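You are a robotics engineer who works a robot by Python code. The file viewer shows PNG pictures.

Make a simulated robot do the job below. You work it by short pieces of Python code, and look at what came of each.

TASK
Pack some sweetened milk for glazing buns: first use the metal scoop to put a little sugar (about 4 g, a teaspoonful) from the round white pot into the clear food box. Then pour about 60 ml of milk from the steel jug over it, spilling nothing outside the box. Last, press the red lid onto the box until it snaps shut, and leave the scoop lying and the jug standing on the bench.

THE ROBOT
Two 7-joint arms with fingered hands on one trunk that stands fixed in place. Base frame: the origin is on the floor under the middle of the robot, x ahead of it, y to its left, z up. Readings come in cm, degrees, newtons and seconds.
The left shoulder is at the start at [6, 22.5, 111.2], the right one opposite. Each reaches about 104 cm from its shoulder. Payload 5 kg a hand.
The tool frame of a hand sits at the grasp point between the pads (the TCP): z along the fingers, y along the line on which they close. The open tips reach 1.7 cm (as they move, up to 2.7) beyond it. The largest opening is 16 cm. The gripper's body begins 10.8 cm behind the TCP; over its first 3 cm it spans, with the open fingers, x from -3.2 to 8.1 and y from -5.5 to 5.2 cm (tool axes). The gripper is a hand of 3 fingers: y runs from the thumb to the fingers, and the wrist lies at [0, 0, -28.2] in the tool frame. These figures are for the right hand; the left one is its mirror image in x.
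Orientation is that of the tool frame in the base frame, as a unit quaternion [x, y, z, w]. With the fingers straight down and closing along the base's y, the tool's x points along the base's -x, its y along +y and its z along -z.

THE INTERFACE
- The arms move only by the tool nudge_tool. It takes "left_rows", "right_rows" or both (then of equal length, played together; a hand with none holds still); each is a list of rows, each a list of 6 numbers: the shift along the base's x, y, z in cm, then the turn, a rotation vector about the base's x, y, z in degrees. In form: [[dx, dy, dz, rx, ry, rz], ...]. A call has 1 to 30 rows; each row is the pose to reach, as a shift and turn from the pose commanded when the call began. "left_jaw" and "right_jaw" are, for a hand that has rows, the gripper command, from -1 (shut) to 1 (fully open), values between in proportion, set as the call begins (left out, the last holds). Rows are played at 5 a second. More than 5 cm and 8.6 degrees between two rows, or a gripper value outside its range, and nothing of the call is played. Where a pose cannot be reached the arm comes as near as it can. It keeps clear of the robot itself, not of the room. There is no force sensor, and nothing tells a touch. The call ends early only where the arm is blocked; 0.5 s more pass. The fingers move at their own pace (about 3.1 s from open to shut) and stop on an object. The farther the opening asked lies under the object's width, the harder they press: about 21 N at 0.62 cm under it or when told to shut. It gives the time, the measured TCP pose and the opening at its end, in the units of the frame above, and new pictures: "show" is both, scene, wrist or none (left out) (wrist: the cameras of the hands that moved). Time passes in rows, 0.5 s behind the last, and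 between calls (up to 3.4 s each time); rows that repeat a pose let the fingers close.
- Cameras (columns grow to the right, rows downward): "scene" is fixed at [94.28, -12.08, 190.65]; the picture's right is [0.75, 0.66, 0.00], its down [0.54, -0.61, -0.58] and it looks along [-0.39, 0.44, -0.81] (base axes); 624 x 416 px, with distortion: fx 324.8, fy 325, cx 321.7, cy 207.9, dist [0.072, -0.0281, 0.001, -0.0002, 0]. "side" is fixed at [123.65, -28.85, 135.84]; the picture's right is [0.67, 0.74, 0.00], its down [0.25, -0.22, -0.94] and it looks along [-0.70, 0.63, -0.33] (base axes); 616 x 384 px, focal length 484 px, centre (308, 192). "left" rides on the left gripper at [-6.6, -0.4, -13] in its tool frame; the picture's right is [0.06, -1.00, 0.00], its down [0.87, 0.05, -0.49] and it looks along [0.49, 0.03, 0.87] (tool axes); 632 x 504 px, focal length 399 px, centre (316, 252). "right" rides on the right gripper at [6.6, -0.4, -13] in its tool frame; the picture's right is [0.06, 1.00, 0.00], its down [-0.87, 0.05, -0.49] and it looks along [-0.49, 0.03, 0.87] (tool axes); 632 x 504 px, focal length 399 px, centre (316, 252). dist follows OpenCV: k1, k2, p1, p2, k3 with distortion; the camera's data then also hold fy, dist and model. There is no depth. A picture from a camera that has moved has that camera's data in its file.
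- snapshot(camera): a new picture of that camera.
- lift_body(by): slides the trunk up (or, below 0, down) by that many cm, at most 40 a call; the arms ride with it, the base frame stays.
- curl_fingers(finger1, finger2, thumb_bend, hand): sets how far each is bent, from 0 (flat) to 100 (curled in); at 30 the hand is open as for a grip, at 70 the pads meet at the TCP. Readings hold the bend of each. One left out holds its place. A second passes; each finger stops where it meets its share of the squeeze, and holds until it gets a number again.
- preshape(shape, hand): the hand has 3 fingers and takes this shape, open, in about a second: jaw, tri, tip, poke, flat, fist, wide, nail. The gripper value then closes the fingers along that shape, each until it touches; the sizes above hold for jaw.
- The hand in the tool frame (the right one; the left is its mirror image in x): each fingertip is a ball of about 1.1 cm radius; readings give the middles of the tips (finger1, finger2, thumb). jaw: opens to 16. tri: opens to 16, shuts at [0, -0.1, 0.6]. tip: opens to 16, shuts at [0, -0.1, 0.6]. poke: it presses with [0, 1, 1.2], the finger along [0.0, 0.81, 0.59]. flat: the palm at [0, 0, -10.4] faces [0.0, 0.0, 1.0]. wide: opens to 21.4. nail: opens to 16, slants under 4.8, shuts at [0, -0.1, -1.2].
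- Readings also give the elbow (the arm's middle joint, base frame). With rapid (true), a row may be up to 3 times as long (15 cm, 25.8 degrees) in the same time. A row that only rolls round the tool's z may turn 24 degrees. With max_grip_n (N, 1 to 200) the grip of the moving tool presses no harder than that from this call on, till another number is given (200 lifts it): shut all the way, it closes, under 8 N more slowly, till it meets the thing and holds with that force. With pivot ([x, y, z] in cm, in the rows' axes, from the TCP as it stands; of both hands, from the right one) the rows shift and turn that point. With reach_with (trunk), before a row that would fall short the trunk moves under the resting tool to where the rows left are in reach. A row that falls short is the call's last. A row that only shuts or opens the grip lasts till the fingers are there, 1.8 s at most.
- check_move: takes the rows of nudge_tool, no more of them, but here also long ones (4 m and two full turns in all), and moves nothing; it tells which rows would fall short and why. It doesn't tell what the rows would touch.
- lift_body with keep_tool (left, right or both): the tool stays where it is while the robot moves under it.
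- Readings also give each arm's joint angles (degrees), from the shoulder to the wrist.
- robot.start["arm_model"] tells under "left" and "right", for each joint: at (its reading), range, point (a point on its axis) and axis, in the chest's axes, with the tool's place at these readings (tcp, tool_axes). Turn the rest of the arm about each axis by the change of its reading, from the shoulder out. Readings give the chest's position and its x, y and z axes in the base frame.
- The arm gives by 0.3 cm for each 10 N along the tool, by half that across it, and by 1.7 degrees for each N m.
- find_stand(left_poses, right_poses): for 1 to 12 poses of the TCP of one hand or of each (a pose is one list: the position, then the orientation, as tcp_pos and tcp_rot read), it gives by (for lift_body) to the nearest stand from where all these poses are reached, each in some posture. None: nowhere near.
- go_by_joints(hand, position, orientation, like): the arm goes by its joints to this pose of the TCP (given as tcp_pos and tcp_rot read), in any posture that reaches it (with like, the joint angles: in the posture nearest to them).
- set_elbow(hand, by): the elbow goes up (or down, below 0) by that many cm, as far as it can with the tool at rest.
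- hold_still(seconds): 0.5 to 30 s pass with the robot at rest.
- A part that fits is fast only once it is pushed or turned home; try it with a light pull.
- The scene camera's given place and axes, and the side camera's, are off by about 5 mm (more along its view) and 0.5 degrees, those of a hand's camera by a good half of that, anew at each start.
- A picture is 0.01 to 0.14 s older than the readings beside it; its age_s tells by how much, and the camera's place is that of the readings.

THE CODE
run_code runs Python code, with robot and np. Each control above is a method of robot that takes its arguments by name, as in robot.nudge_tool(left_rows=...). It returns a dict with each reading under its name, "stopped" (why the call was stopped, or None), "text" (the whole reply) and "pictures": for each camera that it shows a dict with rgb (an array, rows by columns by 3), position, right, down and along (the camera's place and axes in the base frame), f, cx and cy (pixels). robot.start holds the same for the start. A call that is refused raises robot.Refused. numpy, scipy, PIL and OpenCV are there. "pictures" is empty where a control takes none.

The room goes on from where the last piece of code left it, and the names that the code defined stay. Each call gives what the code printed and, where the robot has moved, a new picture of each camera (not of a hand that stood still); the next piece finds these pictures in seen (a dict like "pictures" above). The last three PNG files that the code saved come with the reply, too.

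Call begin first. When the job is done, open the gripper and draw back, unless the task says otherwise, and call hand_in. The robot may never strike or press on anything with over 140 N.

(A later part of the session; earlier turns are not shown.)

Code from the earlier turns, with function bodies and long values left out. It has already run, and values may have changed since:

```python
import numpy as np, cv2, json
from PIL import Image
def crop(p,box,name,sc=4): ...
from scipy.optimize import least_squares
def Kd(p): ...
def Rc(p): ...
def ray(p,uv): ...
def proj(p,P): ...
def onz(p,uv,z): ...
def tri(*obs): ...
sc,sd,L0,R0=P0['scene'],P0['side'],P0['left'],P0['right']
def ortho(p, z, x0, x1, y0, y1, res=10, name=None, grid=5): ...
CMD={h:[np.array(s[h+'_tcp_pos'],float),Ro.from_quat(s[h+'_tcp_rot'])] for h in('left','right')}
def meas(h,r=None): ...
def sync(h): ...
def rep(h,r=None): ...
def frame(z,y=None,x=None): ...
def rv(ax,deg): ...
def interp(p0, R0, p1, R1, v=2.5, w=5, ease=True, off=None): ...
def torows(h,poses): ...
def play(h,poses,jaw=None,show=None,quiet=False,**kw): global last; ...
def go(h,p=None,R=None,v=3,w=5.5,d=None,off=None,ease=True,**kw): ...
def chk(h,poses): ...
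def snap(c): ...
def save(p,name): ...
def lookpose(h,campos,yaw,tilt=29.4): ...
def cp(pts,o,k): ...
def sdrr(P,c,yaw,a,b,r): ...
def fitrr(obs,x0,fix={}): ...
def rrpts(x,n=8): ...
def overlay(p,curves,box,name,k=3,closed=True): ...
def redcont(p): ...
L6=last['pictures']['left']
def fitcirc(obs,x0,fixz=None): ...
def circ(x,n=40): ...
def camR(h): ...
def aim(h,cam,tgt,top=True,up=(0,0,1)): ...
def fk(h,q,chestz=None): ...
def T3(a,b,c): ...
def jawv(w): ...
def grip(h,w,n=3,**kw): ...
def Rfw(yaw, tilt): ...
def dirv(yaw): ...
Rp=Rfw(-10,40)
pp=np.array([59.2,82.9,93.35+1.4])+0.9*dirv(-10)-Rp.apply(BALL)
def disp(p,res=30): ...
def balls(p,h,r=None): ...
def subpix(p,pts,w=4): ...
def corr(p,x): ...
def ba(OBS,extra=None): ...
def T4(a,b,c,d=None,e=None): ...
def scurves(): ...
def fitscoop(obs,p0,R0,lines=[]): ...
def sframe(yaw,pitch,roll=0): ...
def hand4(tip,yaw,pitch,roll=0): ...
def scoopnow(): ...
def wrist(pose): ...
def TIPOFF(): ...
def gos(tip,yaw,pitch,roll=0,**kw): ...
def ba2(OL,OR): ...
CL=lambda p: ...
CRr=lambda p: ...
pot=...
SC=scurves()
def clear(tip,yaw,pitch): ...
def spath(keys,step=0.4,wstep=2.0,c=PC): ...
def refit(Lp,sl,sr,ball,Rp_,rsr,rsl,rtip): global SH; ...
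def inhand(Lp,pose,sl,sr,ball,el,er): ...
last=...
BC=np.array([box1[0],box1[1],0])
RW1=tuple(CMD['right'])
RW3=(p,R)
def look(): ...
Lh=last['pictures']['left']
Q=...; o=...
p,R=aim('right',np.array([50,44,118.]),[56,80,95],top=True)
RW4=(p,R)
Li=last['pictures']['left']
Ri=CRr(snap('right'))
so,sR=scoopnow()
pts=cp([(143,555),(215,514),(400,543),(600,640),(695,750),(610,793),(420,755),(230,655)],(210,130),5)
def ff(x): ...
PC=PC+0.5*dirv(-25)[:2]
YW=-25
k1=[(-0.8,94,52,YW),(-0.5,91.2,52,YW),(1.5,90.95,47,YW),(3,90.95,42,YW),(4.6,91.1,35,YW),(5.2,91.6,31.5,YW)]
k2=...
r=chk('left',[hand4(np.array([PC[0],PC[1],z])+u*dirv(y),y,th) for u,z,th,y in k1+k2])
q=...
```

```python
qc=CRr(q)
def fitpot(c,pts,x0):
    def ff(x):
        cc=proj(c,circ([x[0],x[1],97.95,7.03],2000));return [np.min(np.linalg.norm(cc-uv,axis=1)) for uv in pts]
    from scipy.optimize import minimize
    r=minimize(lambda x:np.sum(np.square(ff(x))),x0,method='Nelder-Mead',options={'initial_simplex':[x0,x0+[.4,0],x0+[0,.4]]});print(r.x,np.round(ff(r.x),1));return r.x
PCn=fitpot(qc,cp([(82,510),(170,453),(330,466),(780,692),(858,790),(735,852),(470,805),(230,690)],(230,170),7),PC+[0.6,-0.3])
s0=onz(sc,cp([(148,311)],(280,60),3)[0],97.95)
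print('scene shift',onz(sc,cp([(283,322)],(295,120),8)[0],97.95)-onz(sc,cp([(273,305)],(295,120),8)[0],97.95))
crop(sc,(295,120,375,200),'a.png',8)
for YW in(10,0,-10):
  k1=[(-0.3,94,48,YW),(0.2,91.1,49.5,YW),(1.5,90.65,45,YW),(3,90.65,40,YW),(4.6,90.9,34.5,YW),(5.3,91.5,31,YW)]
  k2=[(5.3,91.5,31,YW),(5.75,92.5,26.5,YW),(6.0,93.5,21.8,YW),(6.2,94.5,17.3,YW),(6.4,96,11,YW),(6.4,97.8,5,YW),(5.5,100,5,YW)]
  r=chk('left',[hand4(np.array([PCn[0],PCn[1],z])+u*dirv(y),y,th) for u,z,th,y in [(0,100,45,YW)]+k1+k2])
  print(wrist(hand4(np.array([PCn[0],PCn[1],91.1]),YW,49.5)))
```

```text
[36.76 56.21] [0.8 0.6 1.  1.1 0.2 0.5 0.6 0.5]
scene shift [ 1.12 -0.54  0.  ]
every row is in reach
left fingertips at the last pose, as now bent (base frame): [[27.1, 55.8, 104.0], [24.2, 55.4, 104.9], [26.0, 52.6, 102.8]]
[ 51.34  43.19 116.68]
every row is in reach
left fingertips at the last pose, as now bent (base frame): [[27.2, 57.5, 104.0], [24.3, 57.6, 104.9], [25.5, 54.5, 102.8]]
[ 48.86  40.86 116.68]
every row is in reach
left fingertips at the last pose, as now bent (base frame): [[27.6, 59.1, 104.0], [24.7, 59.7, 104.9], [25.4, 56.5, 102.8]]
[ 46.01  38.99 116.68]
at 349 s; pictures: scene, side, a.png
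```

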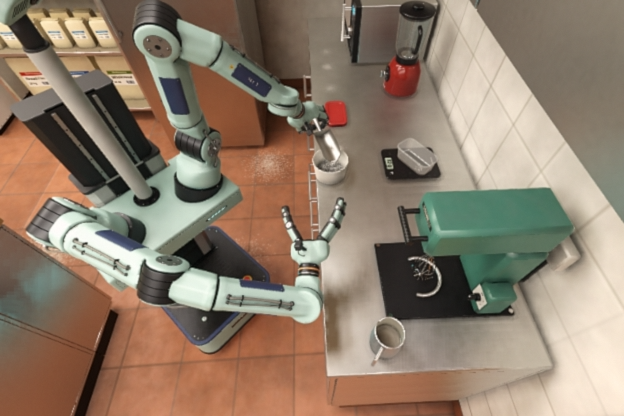

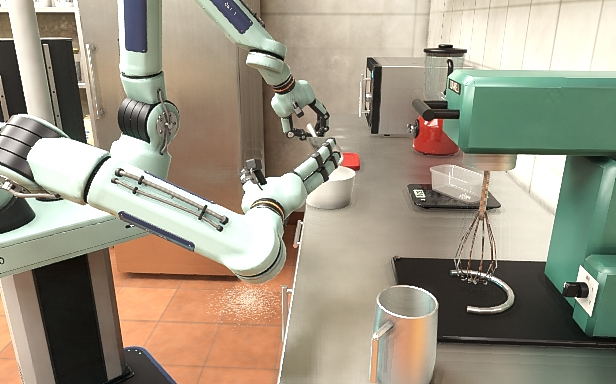

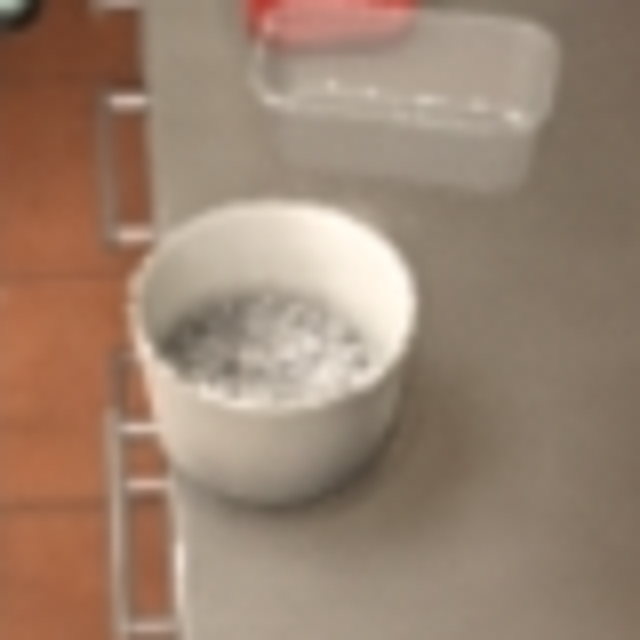

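```python
PC=np.array([36.72,56.28]);YW=10
k1=[(-0.3,94,48,YW),(0.2,91.1,49.5,YW),(1.5,90.7,45,YW),(3,90.7,40,YW),(4.6,90.9,34.5,YW),(5.3,91.5,31,YW)]
k2=[(5.3,91.5,31,YW),(5.75,92.5,26.5,YW),(6.0,93.5,21.8,YW),(6.2,94.5,17.3,YW),(6.4,96,11,YW),(6.4,97.8,6,YW),(5.5,100,6,YW)]
go('right',d=[-2,-10,0],v=4)
gos((PC[0],PC[1],100),YW,45,v=2,w=5)
gos(np.array([PC[0],PC[1],94])-0.3*dirv(YW),YW,48,v=1.5,w=3)
play('left',spath(k1,step=0.45,wstep=2.5,c=PC))
play('left',spath(k2,step=0.5,wstep=2.5,c=PC),show='wrist');Lk=last['pictures']['left']
q=snap('right');c=proj(q,[PC[0]+2,PC[1],100])[0].astype(int);crop(q,(c[0]-65,c[1]-65,c[0]+65,c[1]+65),'b.png',7)
crop(snap('scene'),(295,120,375,200),'c.png',8)
```

```text
right t 350.4 pos [ 51.25  19.47 109.49] err [0.16 0.12 0.02] rerr [-0.04  0.06 -0.26] open 16.01 J [-3.8, 71.7, 20.2, 70.0, -90.6, -110.6, 162.6] elb [45.35, -22.02, 121.83] chest 111.85 stop None
left t 353.9 pos [ 27.    54.17 113.77] err [ 0.11 -0.08  0.14] rerr [ 0.12 -0.05  0.37] open 1.27 J [-39.5, 46.6, -87.5, 109.4, -55.1, 94.7, 26.4] elb [31.06, 17.14, 142.82] chest 111.87 stop None
left t 355.8 pos [ 27.33  54.3  108.31] err [ 0.02 -0.03  0.17] rerr [-0.09 -0.21  0.3 ] open 1.27 J [-32.4, 50.7, -80.1, 110.4, -51.2, 89.9, 31.3] elb [34.79, 17.91, 139.82] chest 111.87 stop None
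left t 360.5 pos [ 29.09  54.65 102.47] err [-0.06 -0.    0.17] rerr [-0.15 -0.09  0.22] open 1.28 J [-33.3, 45.7, -77.9, 115.2, -42.6, 73.3, 49.3] elb [32.65, 19.67, 142.23] chest 111.96 stop None
left t 365.2 pos [ 26.13  53.98 104.32] err [ 0.07 -0.13  0.04] rerr [-0.12  0.04  0.08] open 1.28 J [-59.8, 34.5, -103.1, 131.7, -39.7, 51.0, 66.5] elb [20.46, 17.74, 149.6] chest 111.96 stop None
at 365 s; pictures: scene, right, left, side, b.png, c.png
```

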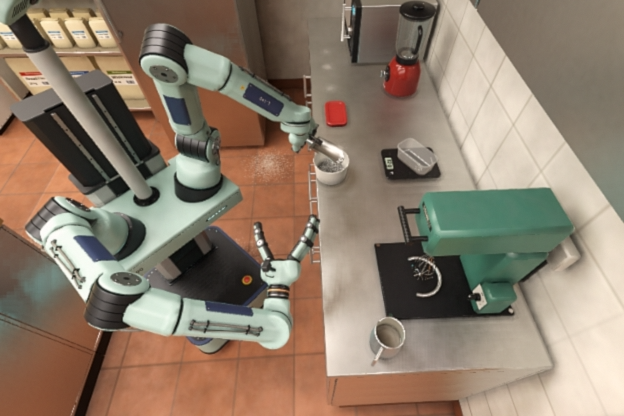

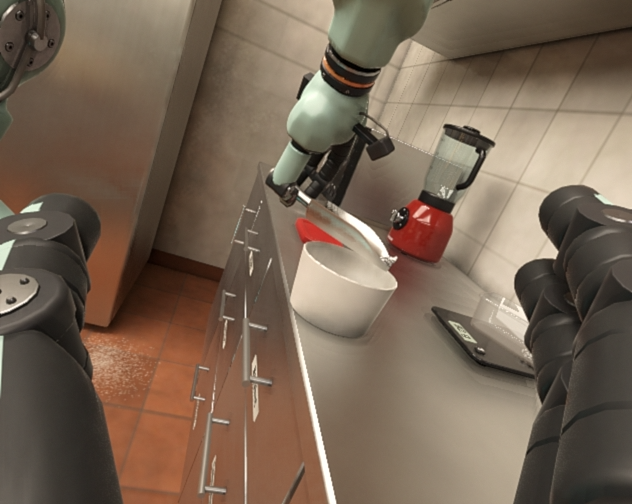

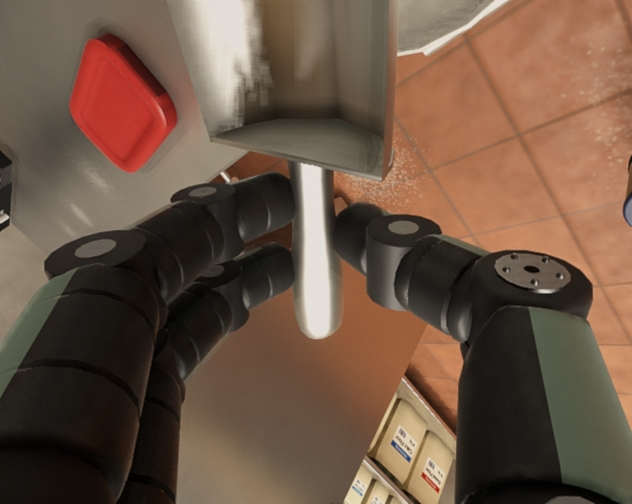

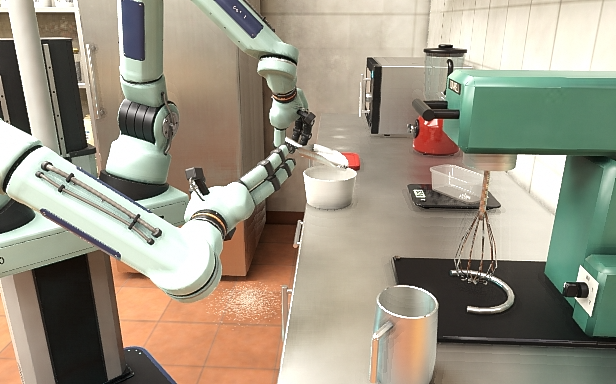

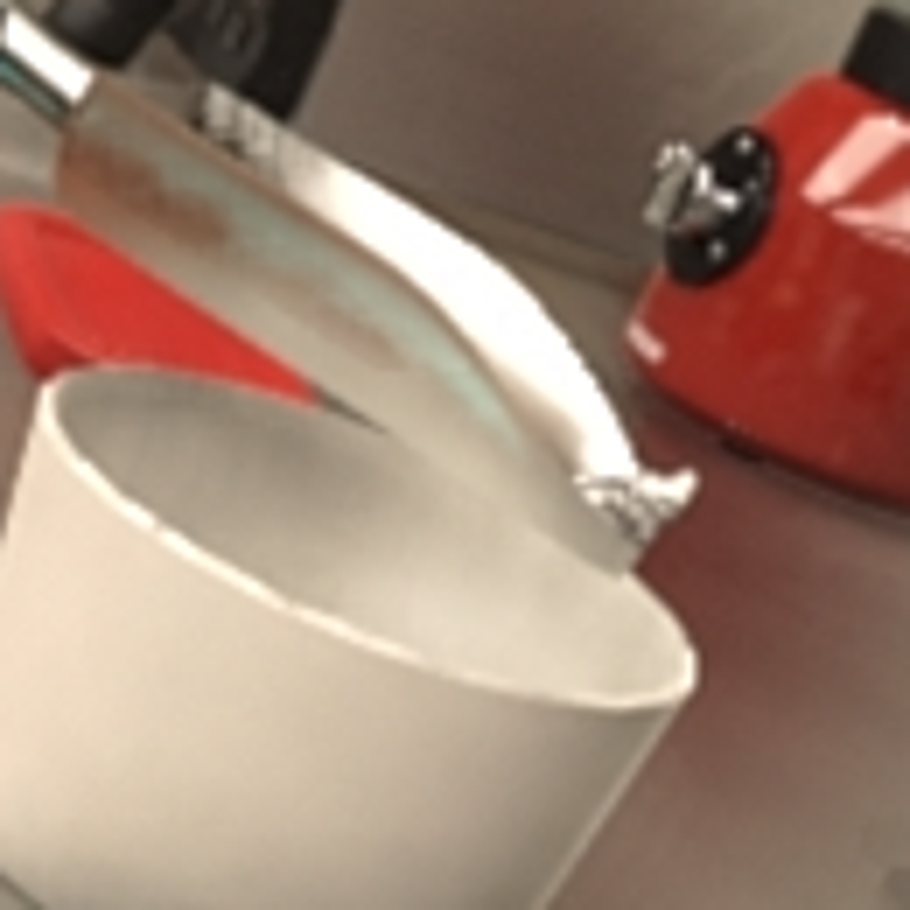

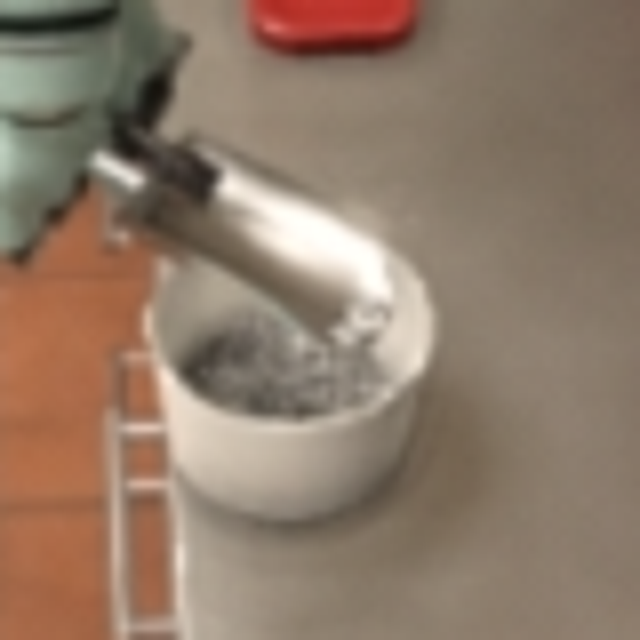

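```python
o,Q=inhand(Lk,CMD['left'],(210,141),(383,180),(317,315),(167,0),(390,0))
SH=[o,Q]
gos(np.array([PC[0],PC[1],103])+4.5*dirv(YW),YW,-8,v=1,w=2.5)
RP=(np.array([56,-4,107.]),RW3[1]);go('right',*RP,v=4.5,w=7)
TB=BC+0.5*dirv(-10.5)
dump=[(TB+[0,0,104],-35,-8),(TB+[0,0,100],-35,5),(TB+[0,0,97],-35,35),(TB+[0,0,96.2],-40,65),(TB+[0,0,96.2],-48,90),(TB+[0,0,96.3],-50,104)]
r=chk('left',[hand4(*a) for a in dump])
if 'every row' in r['text']:
    gos(*dump[0],v=1.5,w=2.5)
    gos(*dump[1],v=1.5,w=3.5);S=snap('scene');crop(S,(380,120,460,200),'a.png',8)
    for a in dump[2:]:gos(*a,v=1.8,w=4.5)
    play('left',[tuple(CMD['left'])]*4)
    gos(TB+[0,0,97],-40,60,v=2,w=5)
    gos((48,84,106),-30,40,v=2,w=5,show='wrist')
```

```text
res [-1.39  0.22  0.95  0.27  0.39 -0.6  -1.97  1.37]
root [-3.65 -0.03  0.21] ball [4.15 0.1  0.84] at fingers [array([-1.5 ,  0.01,  0.39]), array([1.5 , 0.06, 0.63])] rel euler [  1.86  -8.58 -34.99] world [ 29.59  55.05 104.5 ] [10.95  7.78 -2.35]
left t 368.1 pos [ 24.56  53.81 103.3 ] err [ 0.01 -0.    0.1 ] rerr [-0.05  0.12  0.17] open 1.28 J [-71.7, 37.5, -118.9, 144.2, -34.6, 27.7, 77.6] elb [16.63, 14.51, 149.86] chest 111.96 stop None
right t 370.7 pos [ 56.19  -4.2  106.88] err [ 0.19 -0.2  -0.12] rerr [-0.12  0.02  0.04] open 16.01 J [24.2, 50.2, 11.6, 112.4, -72.6, -96.8, 135.9] elb [36.57, -42.53, 128.93] chest 111.93 stop None
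every row is in reach
left fingertips at the last pose, as now bent (base frame): [[65.1, 78.7, 110.6], [66.0, 77.9, 113.4], [62.1, 77.7, 112.5]]
left t 380.6 pos [ 46.01  92.32 104.32] err [-0.04  0.08  0.12] rerr [0.06 0.07 0.2 ] open 1.31 J [44.2, 27.4, -19.3, 70.3, -9.4, 36.5, -11.3] elb [20.56, 49.07, 138.14] chest 111.97 stop None
left t 382.7 pos [ 46.53  91.97 104.11] err [0.09 0.01 0.11] rerr [ 0.06 -0.13  0.15] open 1.3 J [30.5, 30.6, -33.5, 72.0, -23.1, 34.5, 1.0] elb [24.9, 46.81, 138.19] chest 111.96 stop None
left t 385.2 pos [ 50.04  89.43 108.76] err [ 0.16 -0.12  0.08] rerr [ 0.05  0.04 -0.11] open 1.3 J [8.2, 44.5, -58.2, 68.1, -46.1, 46.3, 12.9] elb [34.62, 38.93, 134.96] chest 111.96 stop None
left t 388.0 pos [ 56.26  85.59 112.48] err [ 0.02 -0.02  0.04] rerr [ 0.12 -0.27  0.19] open 1.3 J [-0.2, 61.8, -71.7, 63.9, -60.3, 55.1, 13.4] elb [42.0, 31.66, 127.32] chest 111.97 stop None
left t 390.2 pos [ 61.61  80.65 112.9 ] err [ 0.05 -0.04 -0.03] rerr [ 0.05 -0.19 -0.03] open 1.3 J [-5.6, 77.9, -83.0, 69.6, -73.0, 53.0, 23.7] elb [45.62, 25.44, 119.59] chest 111.96 stop None
left t 391.8 pos [ 63.89  77.43 112.03] err [-0.15 -0.16  0.12] rerr [ 0.   -0.12 -0.07] open 1.33 J [-5.6, 87.9, -88.0, 69.8, -78.1, 57.4, 25.3] elb [46.12, 22.86, 113.34] chest 111.97 stop None
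left t 392.7 pos [ 63.89  77.45 112.03] err [-0.15 -0.14  0.12] rerr [ 0.11 -0.09 -0.2 ] open 1.33 J [-5.6, 87.9, -88.0, 69.8, -78.2, 57.4, 25.3] elb [46.12, 22.86, 113.34] chest 111.96 stop None
left t 395.8 pos [ 55.32  86.45 112.95] err [ 0.15 -0.06  0.19] rerr [-0.09 -0.02 -0.24] open 1.33 J [0.0, 57.7, -69.9, 65.5, -58.4, 52.1, 13.3] elb [40.67, 32.79, 129.84] chest 111.97 stop None
left t 399.8 pos [ 38.16  89.34 118.78] err [-0.01  0.03  0.07] rerr [-0.13  0.01  0.03] open 1.33 J [-2.7, 33.5, -71.1, 79.3, -53.4, 48.4, 10.0] elb [29.42, 36.3, 141.79] chest 111.97 stop None
at 400 s; pictures: scene, right, left, side, a.png
```

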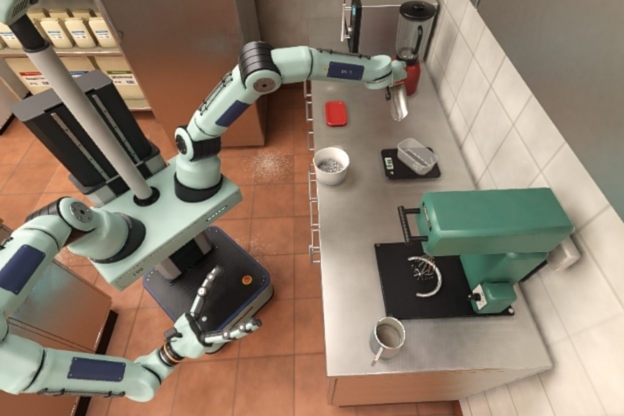

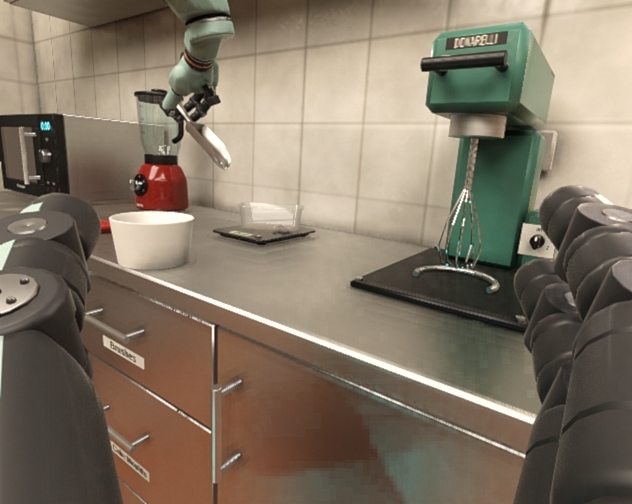

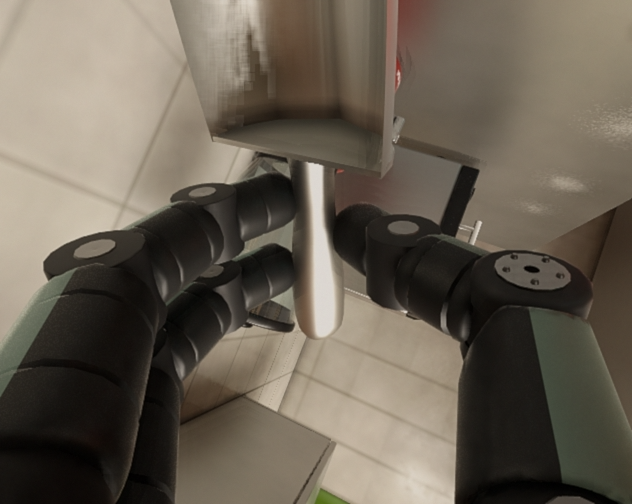

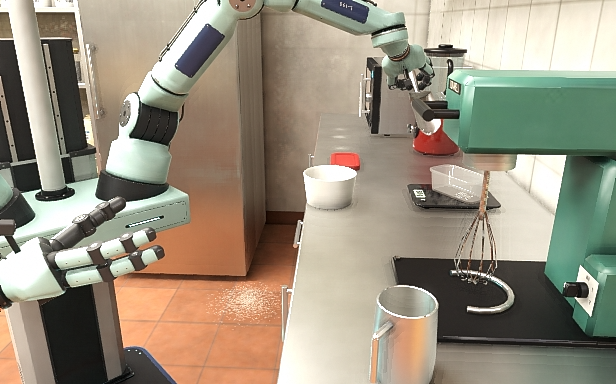

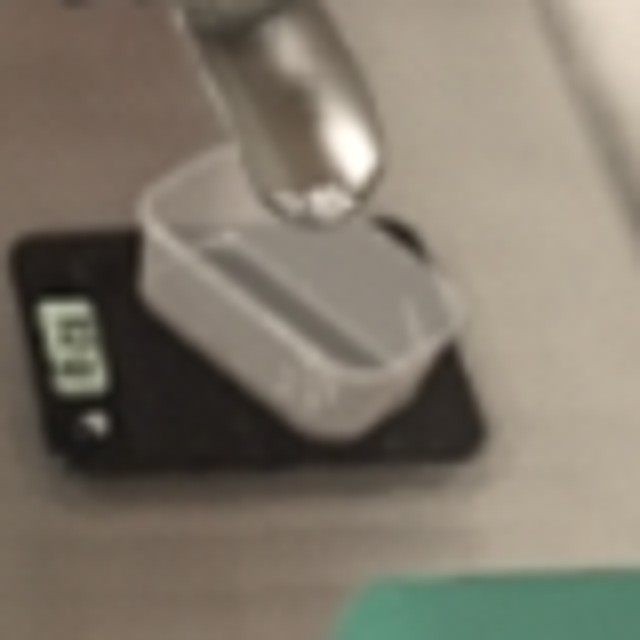

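```python
Ll=seen['left']
go('right',RW4[0]+[0,-18,-2],RW4[1],v=4.5,w=7,ease=False)
go('right',RW4[0],RW4[1],v=4.5,w=7)
q=CRr(snap('right'));crop(q,(240,190,420,330),'b.png',6);crop(q,(130,20,330,200),'a.png',4)
```

```text
right t 405.9 pos [ 52.3   38.33 108.88] err [-0.18 -0.09  0.11] rerr [0.24 0.05 0.45] open 16.01 J [-23.6, 58.4, 16.6, 102.8, -40.9, -51.6, 108.2] elb [39.01, -14.02, 133.92] chest 111.93 stop None
right t 407.8 pos [ 52.6   56.51 110.8 ] err [0.12 0.09 0.03] rerr [ 0.23  0.03 -0.  ] open 16.01 J [-39.3, 74.0, 17.5, 70.3, -44.9, -34.9, 113.8] elb [35.87, -0.45, 128.17] chest 111.98 stop None
at 408 s; pictures: scene, right, side, b.png, a.png
```

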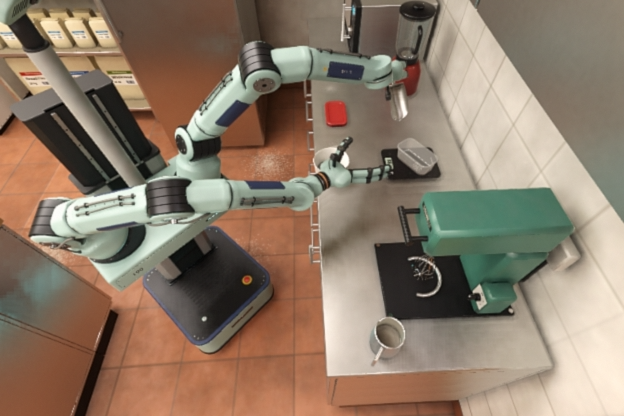

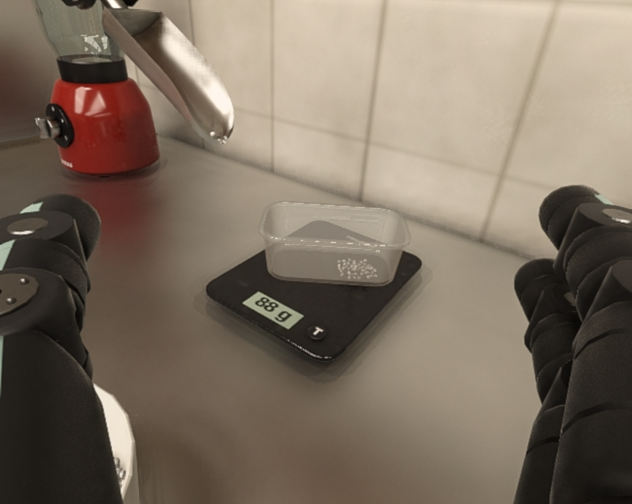

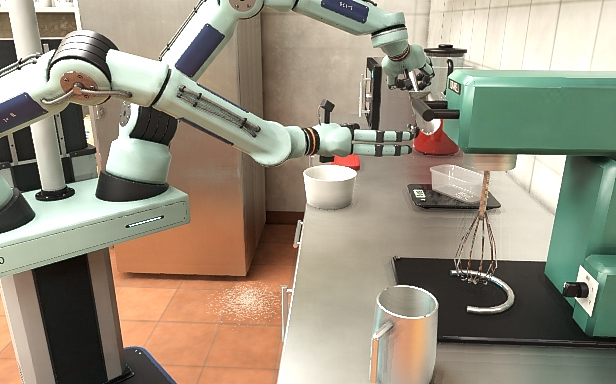

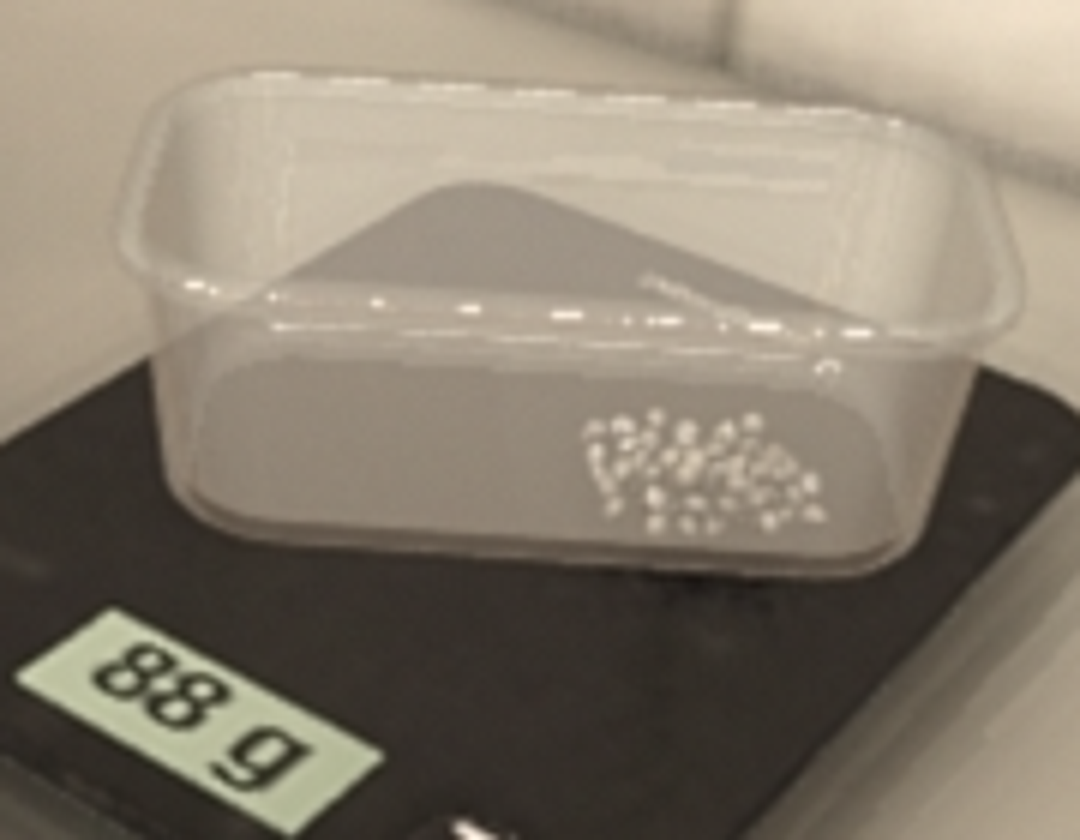

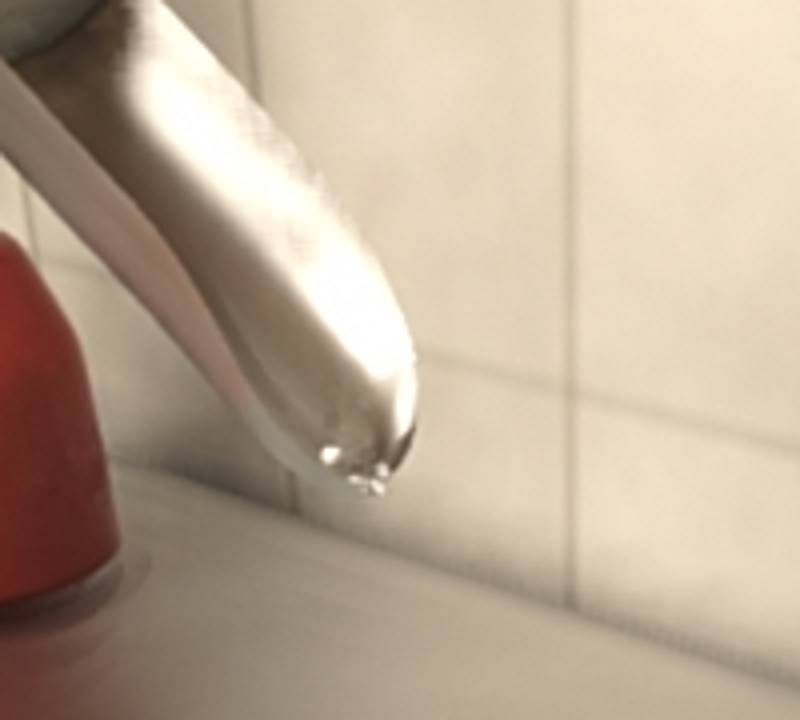

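```python
ds=[disp(q,25)]
for i in range(5):
    last=robot.hold_still(seconds=0.6);ds.append(disp(CRr(snap('right')),25))
Image.fromarray(np.vstack([np.hstack(ds[:3]),np.hstack(ds[3:])])).resize((1350,440),Image.BICUBIC).save('a.png')
```

```text
at 416 s; pictures: scene, side, a.png
```

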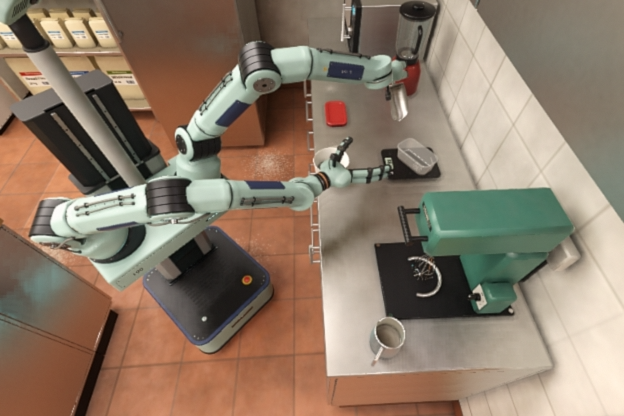

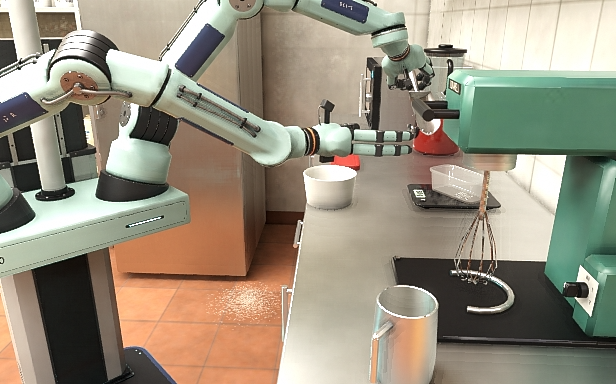

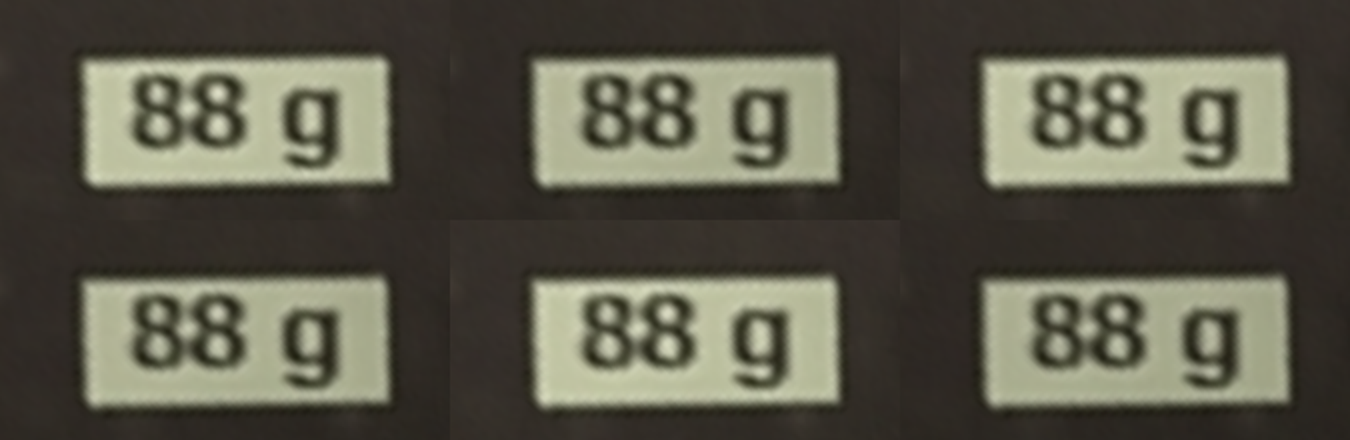

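```python
Ll=snap('left')
o,Q=inhand(Ll,CMD['left'],(211.5,140),(381.5,177),(317,315),(169,0),(388,0))
SH=[o,Q]
p,R=aim('right',np.array([47,0,120.]),[58,38,94],top=True);RW5=(p,R)
go('right',RW4[0]+[0,-22,0],RW4[1],v=4.5,w=7,ease=False);go('right',p,R,v=4.5,w=7)
gos((56,56,106),-15,30,-10,v=3,w=5)
gos((68,40,96),0,8,-22,v=2.5,w=5)
gos((69.4,38.0,91.4),0,0,-22,v=1.5,w=4,show='wrist')
Re=CRr(snap('right'));so,sR=scoopnow();print(so);overlay(Re,[so+sR.apply(c) for c in SC],(190,170,470,320),'b.png',4,False)
```

```text
res [-1.56  0.22  1.08  0.3   0.43 -0.64 -2.23  1.59]
root [-3.66 -0.03  0.33] ball [4.15 0.09 0.85] at fingers [array([-1.5 ,  0.  ,  0.48]), array([1.5 , 0.05, 0.67])] rel euler [  1.9   -7.71 -35.48] world [ 40.99  88.09 116.85] [-29.52  40.8   -0.45]
right t 420.9 pos [ 52.3   34.37 110.6 ] err [-0.18 -0.05 -0.17] rerr [ 0.23  0.03 -0.23] open 16.01 J [-20.4, 53.0, 16.7, 108.2, -42.7, -52.5, 109.7] elb [38.07, -17.44, 136.26] chest 111.96 stop None
right t 423.0 pos [ 50.89  11.97 112.33] err [ 0.02  0.06 -0.2 ] rerr [0.13 0.24 0.04] open 16.01 J [-1.9, 31.6, 11.5, 132.3, -51.3, -63.6, 115.7] elb [30.07, -31.97, 142.76] chest 111.98 stop None
left t 427.2 pos [ 43.44  59.58 116.72] err [0.14 0.07 0.08] rerr [-0.07  0.05  0.13] open 1.32 J [-35.8, 38.0, -78.8, 88.9, -50.5, 87.8, 16.2] elb [28.75, 22.04, 145.4] chest 111.98 stop None
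left t 431.5 pos [ 51.82  40.54 101.02] err [ 0.03 -0.11  0.17] rerr [-0.15  0.17 -0.12] open 1.33 J [-35.6, 42.9, -64.8, 95.3, -20.7, 78.2, 45.5] elb [31.34, 19.15, 143.21] chest 111.98 stop None
left t 433.7 pos [52.63 38.55 94.15] err [-0.04 -0.1   0.2 ] rerr [-0.22  0.15  0.09] open 1.33 J [-36.1, 44.3, -62.1, 105.1, -9.9, 56.8, 55.2] elb [31.96, 18.16, 142.82] chest 111.98 stop None
[56.25 39.2  94.37]
at 434 s; pictures: scene, right, left, side, b.png
```

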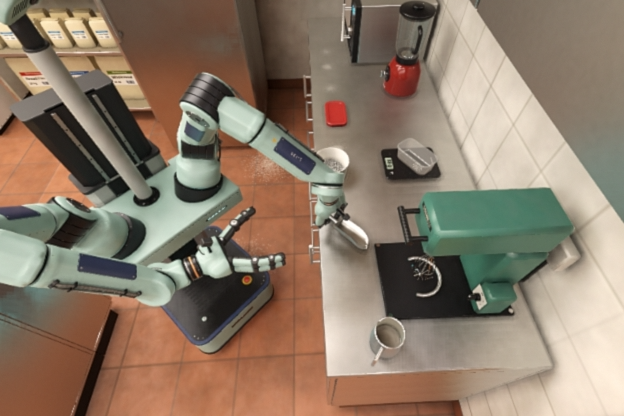

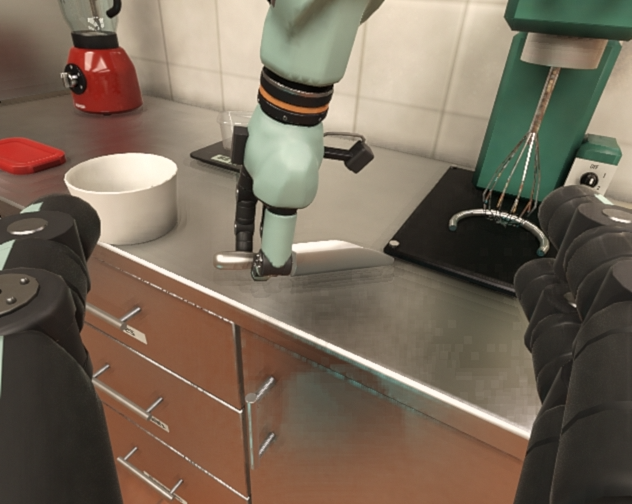

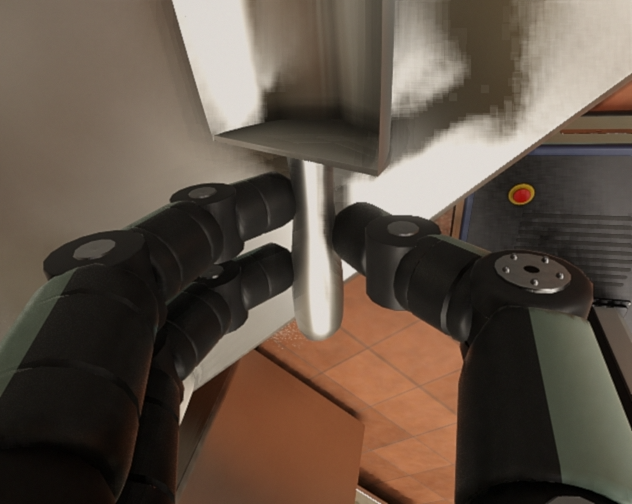

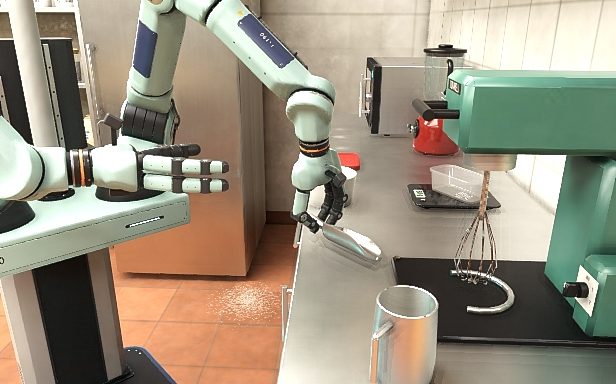

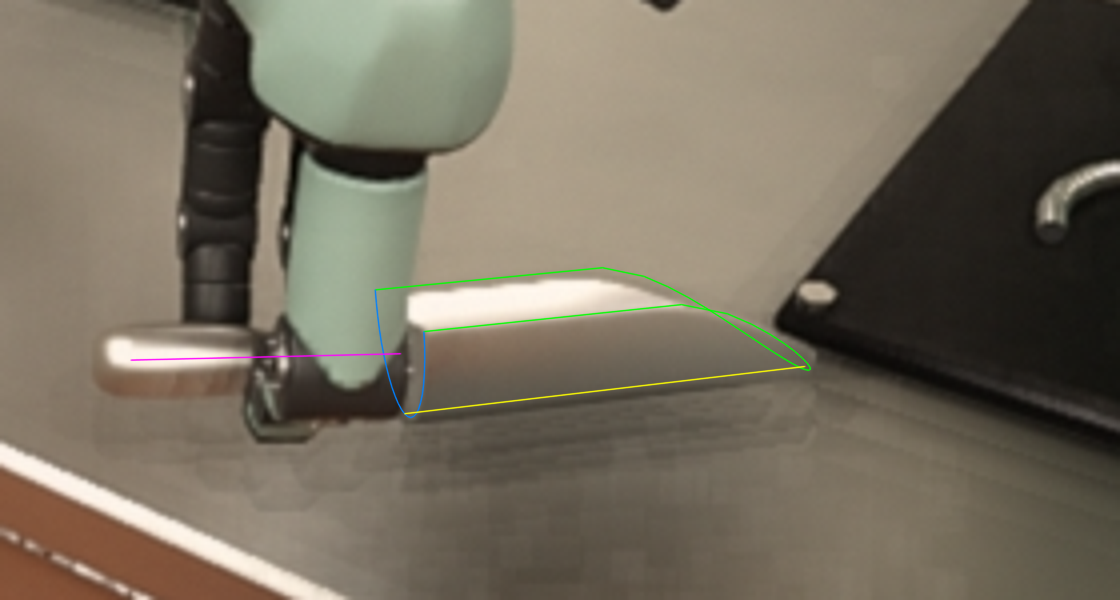

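```python
go('left',d=[0,0,-1.05],v=0.5)
grip('left',4.5,8)
p,R=CMD['left']
go('left',p-R.apply([0,0,8]),v=1.2)
p,R=lookpose('left',[57,38,119],0)
go('left',p,R,show='wrist',jaw=1);L26=last['pictures']['left']
p,R=lookpose('left',[55,76,124],20,35)
go('left',p,R,show='wrist');L27=last['pictures']['left']
p,R=lookpose('left',[56,81,113],10,40)
go('left',p,R,show='wrist');L28=last['pictures']['left']
save(L26,'a.png');save(L27,'b.png');crop(L28,(200,80,460,340),'c.png',4)
```

```text
left t 438.6 pos [52.66 38.59 93.01] err [-0.01 -0.06  0.11] rerr [-0.11 -0.08  0.06] open 1.33 J [-35.2, 45.1, -61.2, 105.5, -8.8, 54.9, 55.7] elb [31.97, 18.2, 142.19] chest 111.98 stop None
left t 441.4 pos [52.65 38.61 93.02] err [-0.02 -0.04  0.12] rerr [-0.11  0.03  0.07] open 4.54 J [-35.2, 45.1, -61.2, 105.5, -8.8, 55.0, 55.7] elb [32.35, 18.23, 142.24] chest 111.98 stop None
left t 444.0 pos [ 53.75  36.88 100.7 ] err [0.   0.08 0.09] rerr [-0.11 -0.08  0.06] open 4.54 J [-41.8, 41.1, -65.4, 100.3, -15.7, 68.2, 53.9] elb [28.92, 17.98, 144.92] chest 111.98 stop None
left t 446.6 pos [ 57.57  38.34 104.5 ] err [-0.06 -0.06  0.07] rerr [-0.06  0.08  0.22] open 15.86 J [-43.8, 12.6, -64.1, 120.4, 1.7, 23.1, 56.6] elb [15.78, 31.23, 150.0] chest 111.98 stop None
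left t 451.0 pos [ 56.86  76.96 109.74] err [ 0.07 -0.12  0.17] rerr [-0.19  0.01 -0.26] open 15.86 J [15.6, 25.5, -48.5, 76.4, 26.7, 52.8, 17.7] elb [24.24, 41.99, 142.39] chest 111.92 stop None
left t 453.0 pos [59.04 81.89 99.11] err [-0.14 -0.08  0.31] rerr [-0.18  0.2  -0.17] open 15.86 J [36.7, 37.2, -32.6, 67.9, 42.6, 54.1, -7.1] elb [26.41, 49.66, 134.01] chest 111.91 stop None
at 453 s; pictures: scene, left, side, a.png, b.png, c.png
```

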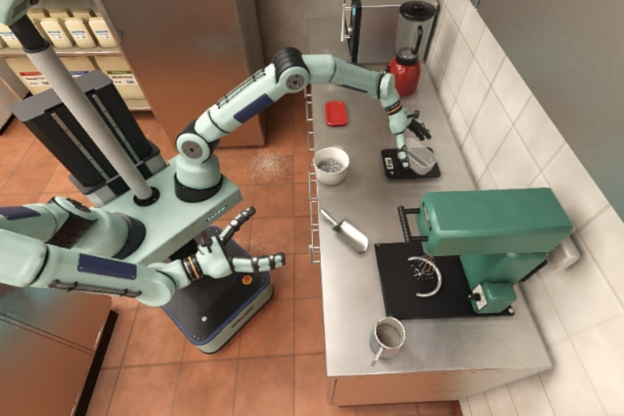

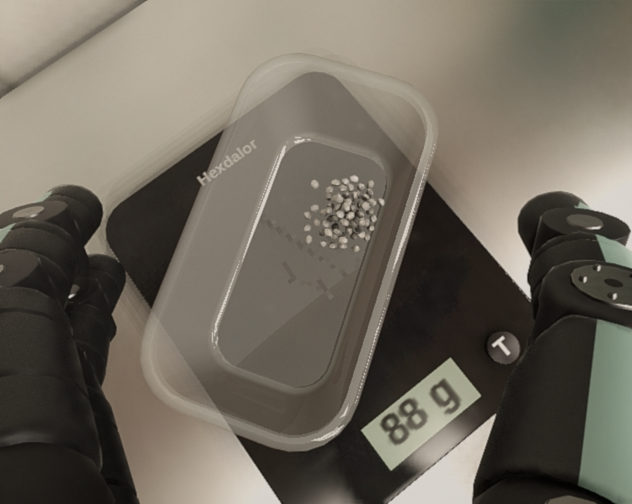

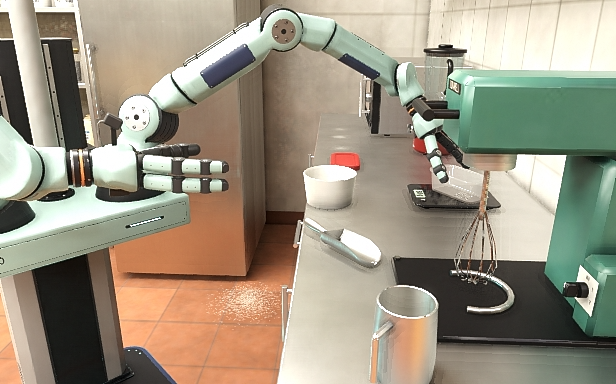

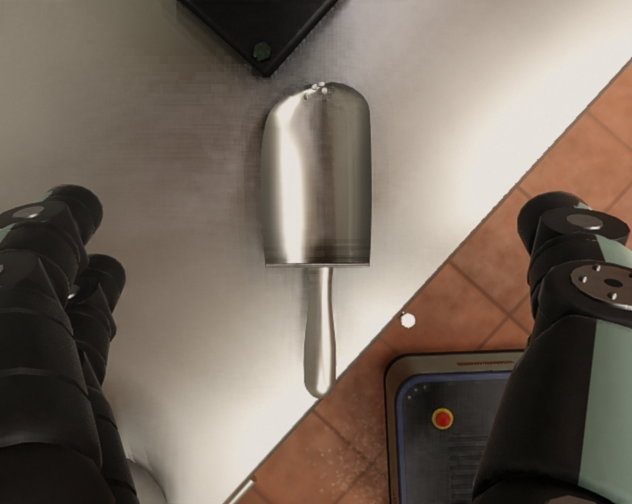

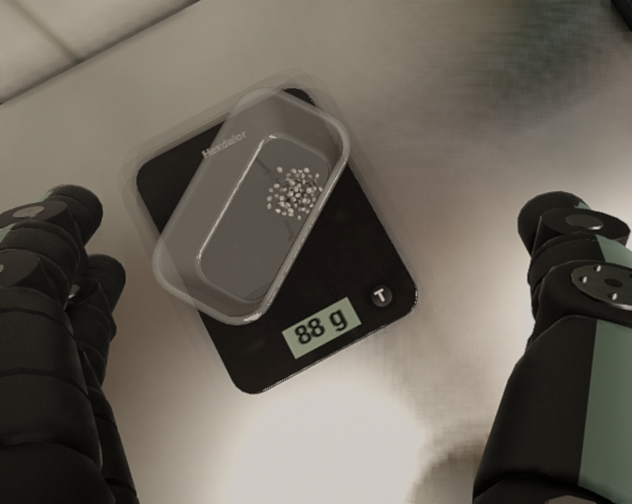

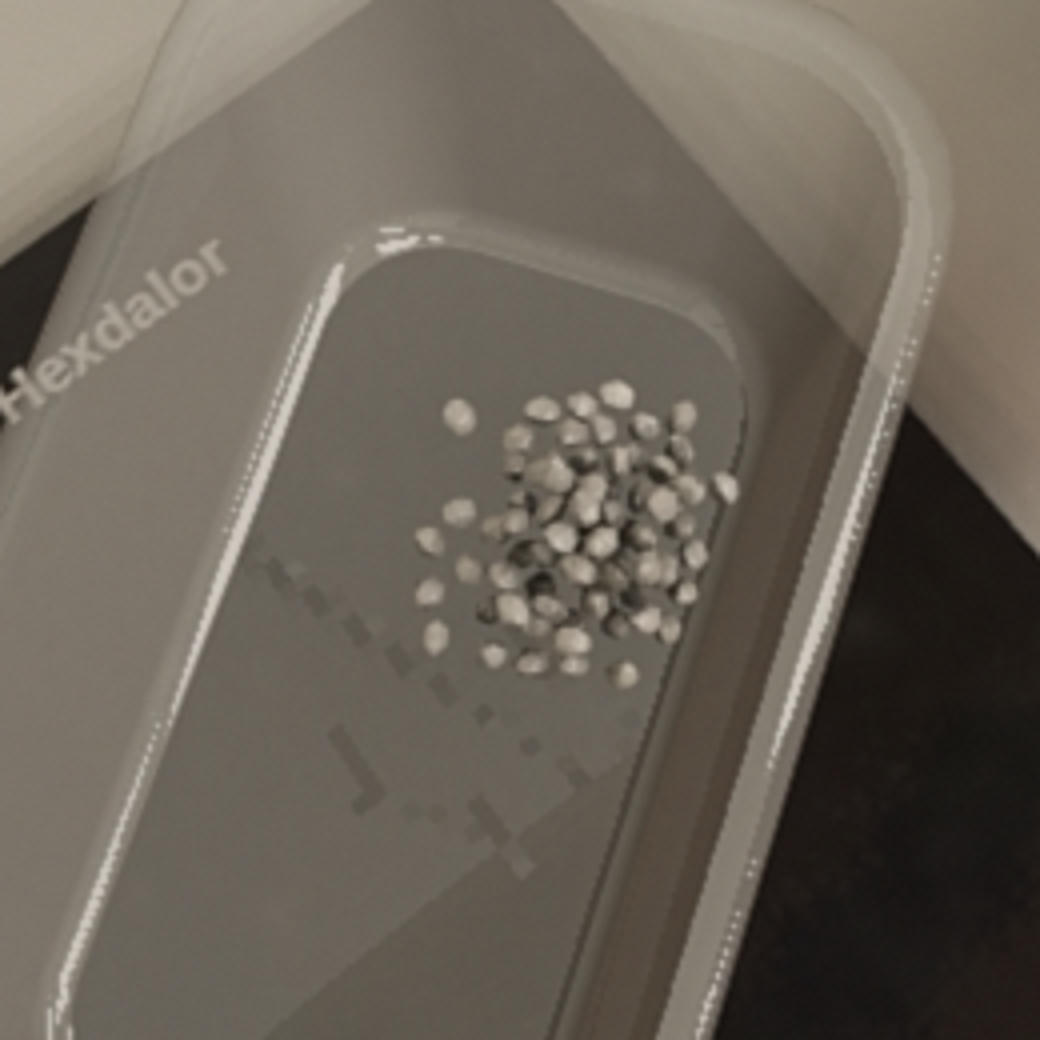

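```python
ds=[]
go('left',pp+[0,0,8],Rp,jaw=jawv(11.5))
go('left',pp+[0,0,0.3],Rp,v=1.5)
grip('left',0,10,max_grip_n=8)
go('left',pp+[0,0,2.0],Rp,v=1)
last=robot.hold_still(seconds=1.5);a=snap('left')
go('left',pp+[0,0,0.28],Rp,v=0.5)
grip('left',11.5,6)
go('left',pp+[0,0,8],Rp,v=1.5)
last=robot.hold_still(seconds=1.5);b=snap('left')
save(a,'a.png');save(b,'b.png')
```

```text
left t 454.8 pos [ 59.84  82.73 103.36] err [ 0.13 -0.08  0.15] rerr [-0.1  -0.03  0.2 ] open 11.32 J [47.4, 46.4, -28.6, 38.4, 27.5, 86.2, -19.5] elb [26.03, 53.91, 127.25] chest 111.92 stop None
left t 456.8 pos [59.7  82.8  95.69] err [-0.01 -0.01  0.18] rerr [-0.08 -0.14  0.45] open 11.33 J [48.8, 49.8, -25.8, 43.6, 31.9, 78.1, -22.9] elb [26.27, 54.78, 124.76] chest 111.92 stop None
left t 460.7 pos [59.71 82.8  95.71] err [ 0.   -0.01  0.2 ] rerr [-0.06 -0.03  0.09] open 7.45 J [48.8, 49.7, -25.9, 43.7, 31.9, 78.0, -22.9] elb [26.27, 54.78, 124.76] chest 111.92 stop None
left t 461.8 pos [59.86 82.7  97.32] err [ 0.15 -0.11  0.11] rerr [-0.06 -0.03  0.09] open 7.45 J [48.3, 48.6, -26.2, 43.2, 30.8, 79.3, -22.1] elb [26.3, 54.57, 125.82] chest 111.91 stop None
left t 464.7 pos [59.81 82.83 95.65] err [0.1  0.02 0.16] rerr [ 0.   -0.14  0.24] open 7.44 J [48.8, 49.7, -25.5, 43.8, 31.8, 77.8, -22.8] elb [26.27, 54.6, 124.73] chest 111.92 stop None
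left t 467.4 pos [59.78 82.76 95.58] err [ 0.07 -0.05  0.09] rerr [-0.1  -0.03  0.2 ] open 11.55 J [48.8, 49.7, -25.6, 43.7, 31.7, 77.8, -22.8] elb [26.27, 54.6, 124.73] chest 111.92 stop None
left t 469.3 pos [ 59.71  82.89 103.48] err [0.   0.08 0.27] rerr [ 0.   -0.14  0.24] open 11.55 J [47.9, 46.3, -27.1, 38.1, 26.4, 85.9, -19.0] elb [25.78, 54.26, 127.26] chest 111.92 stop None
at 471 s; pictures: scene, left, side, a.png, b.png
```

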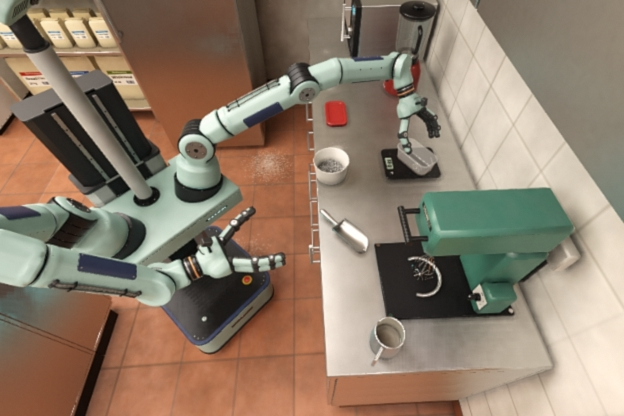

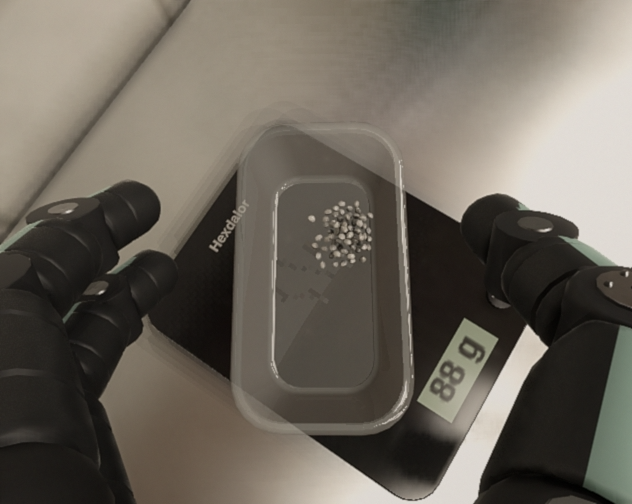

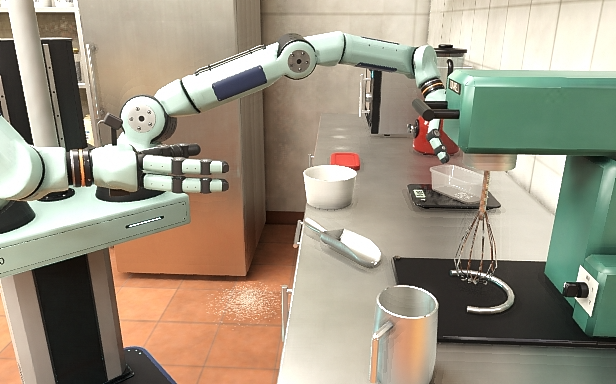

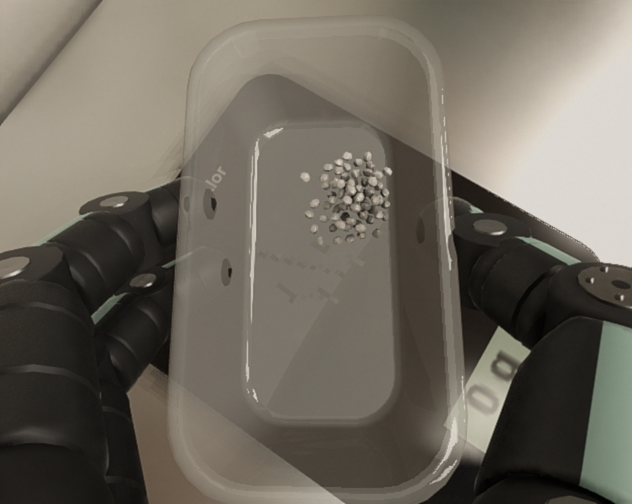

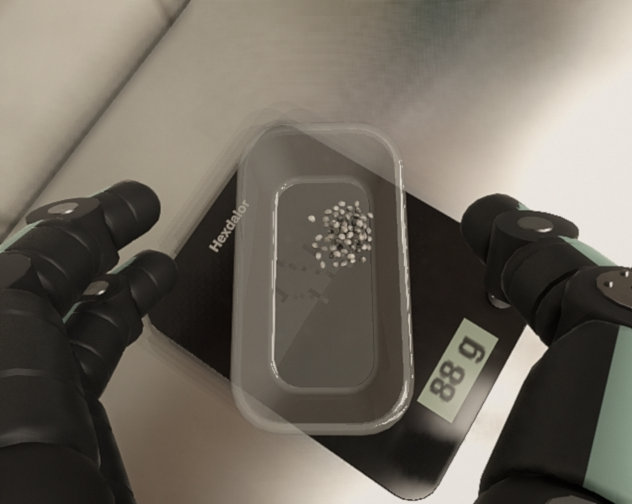

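```python
Lm=a
crop(a,(290,140,405,255),'a.png',9)
crop(L6,(270,210,380,320),'b.png',9)
```

```text
at 471 s; pictures: a.png, b.png
```

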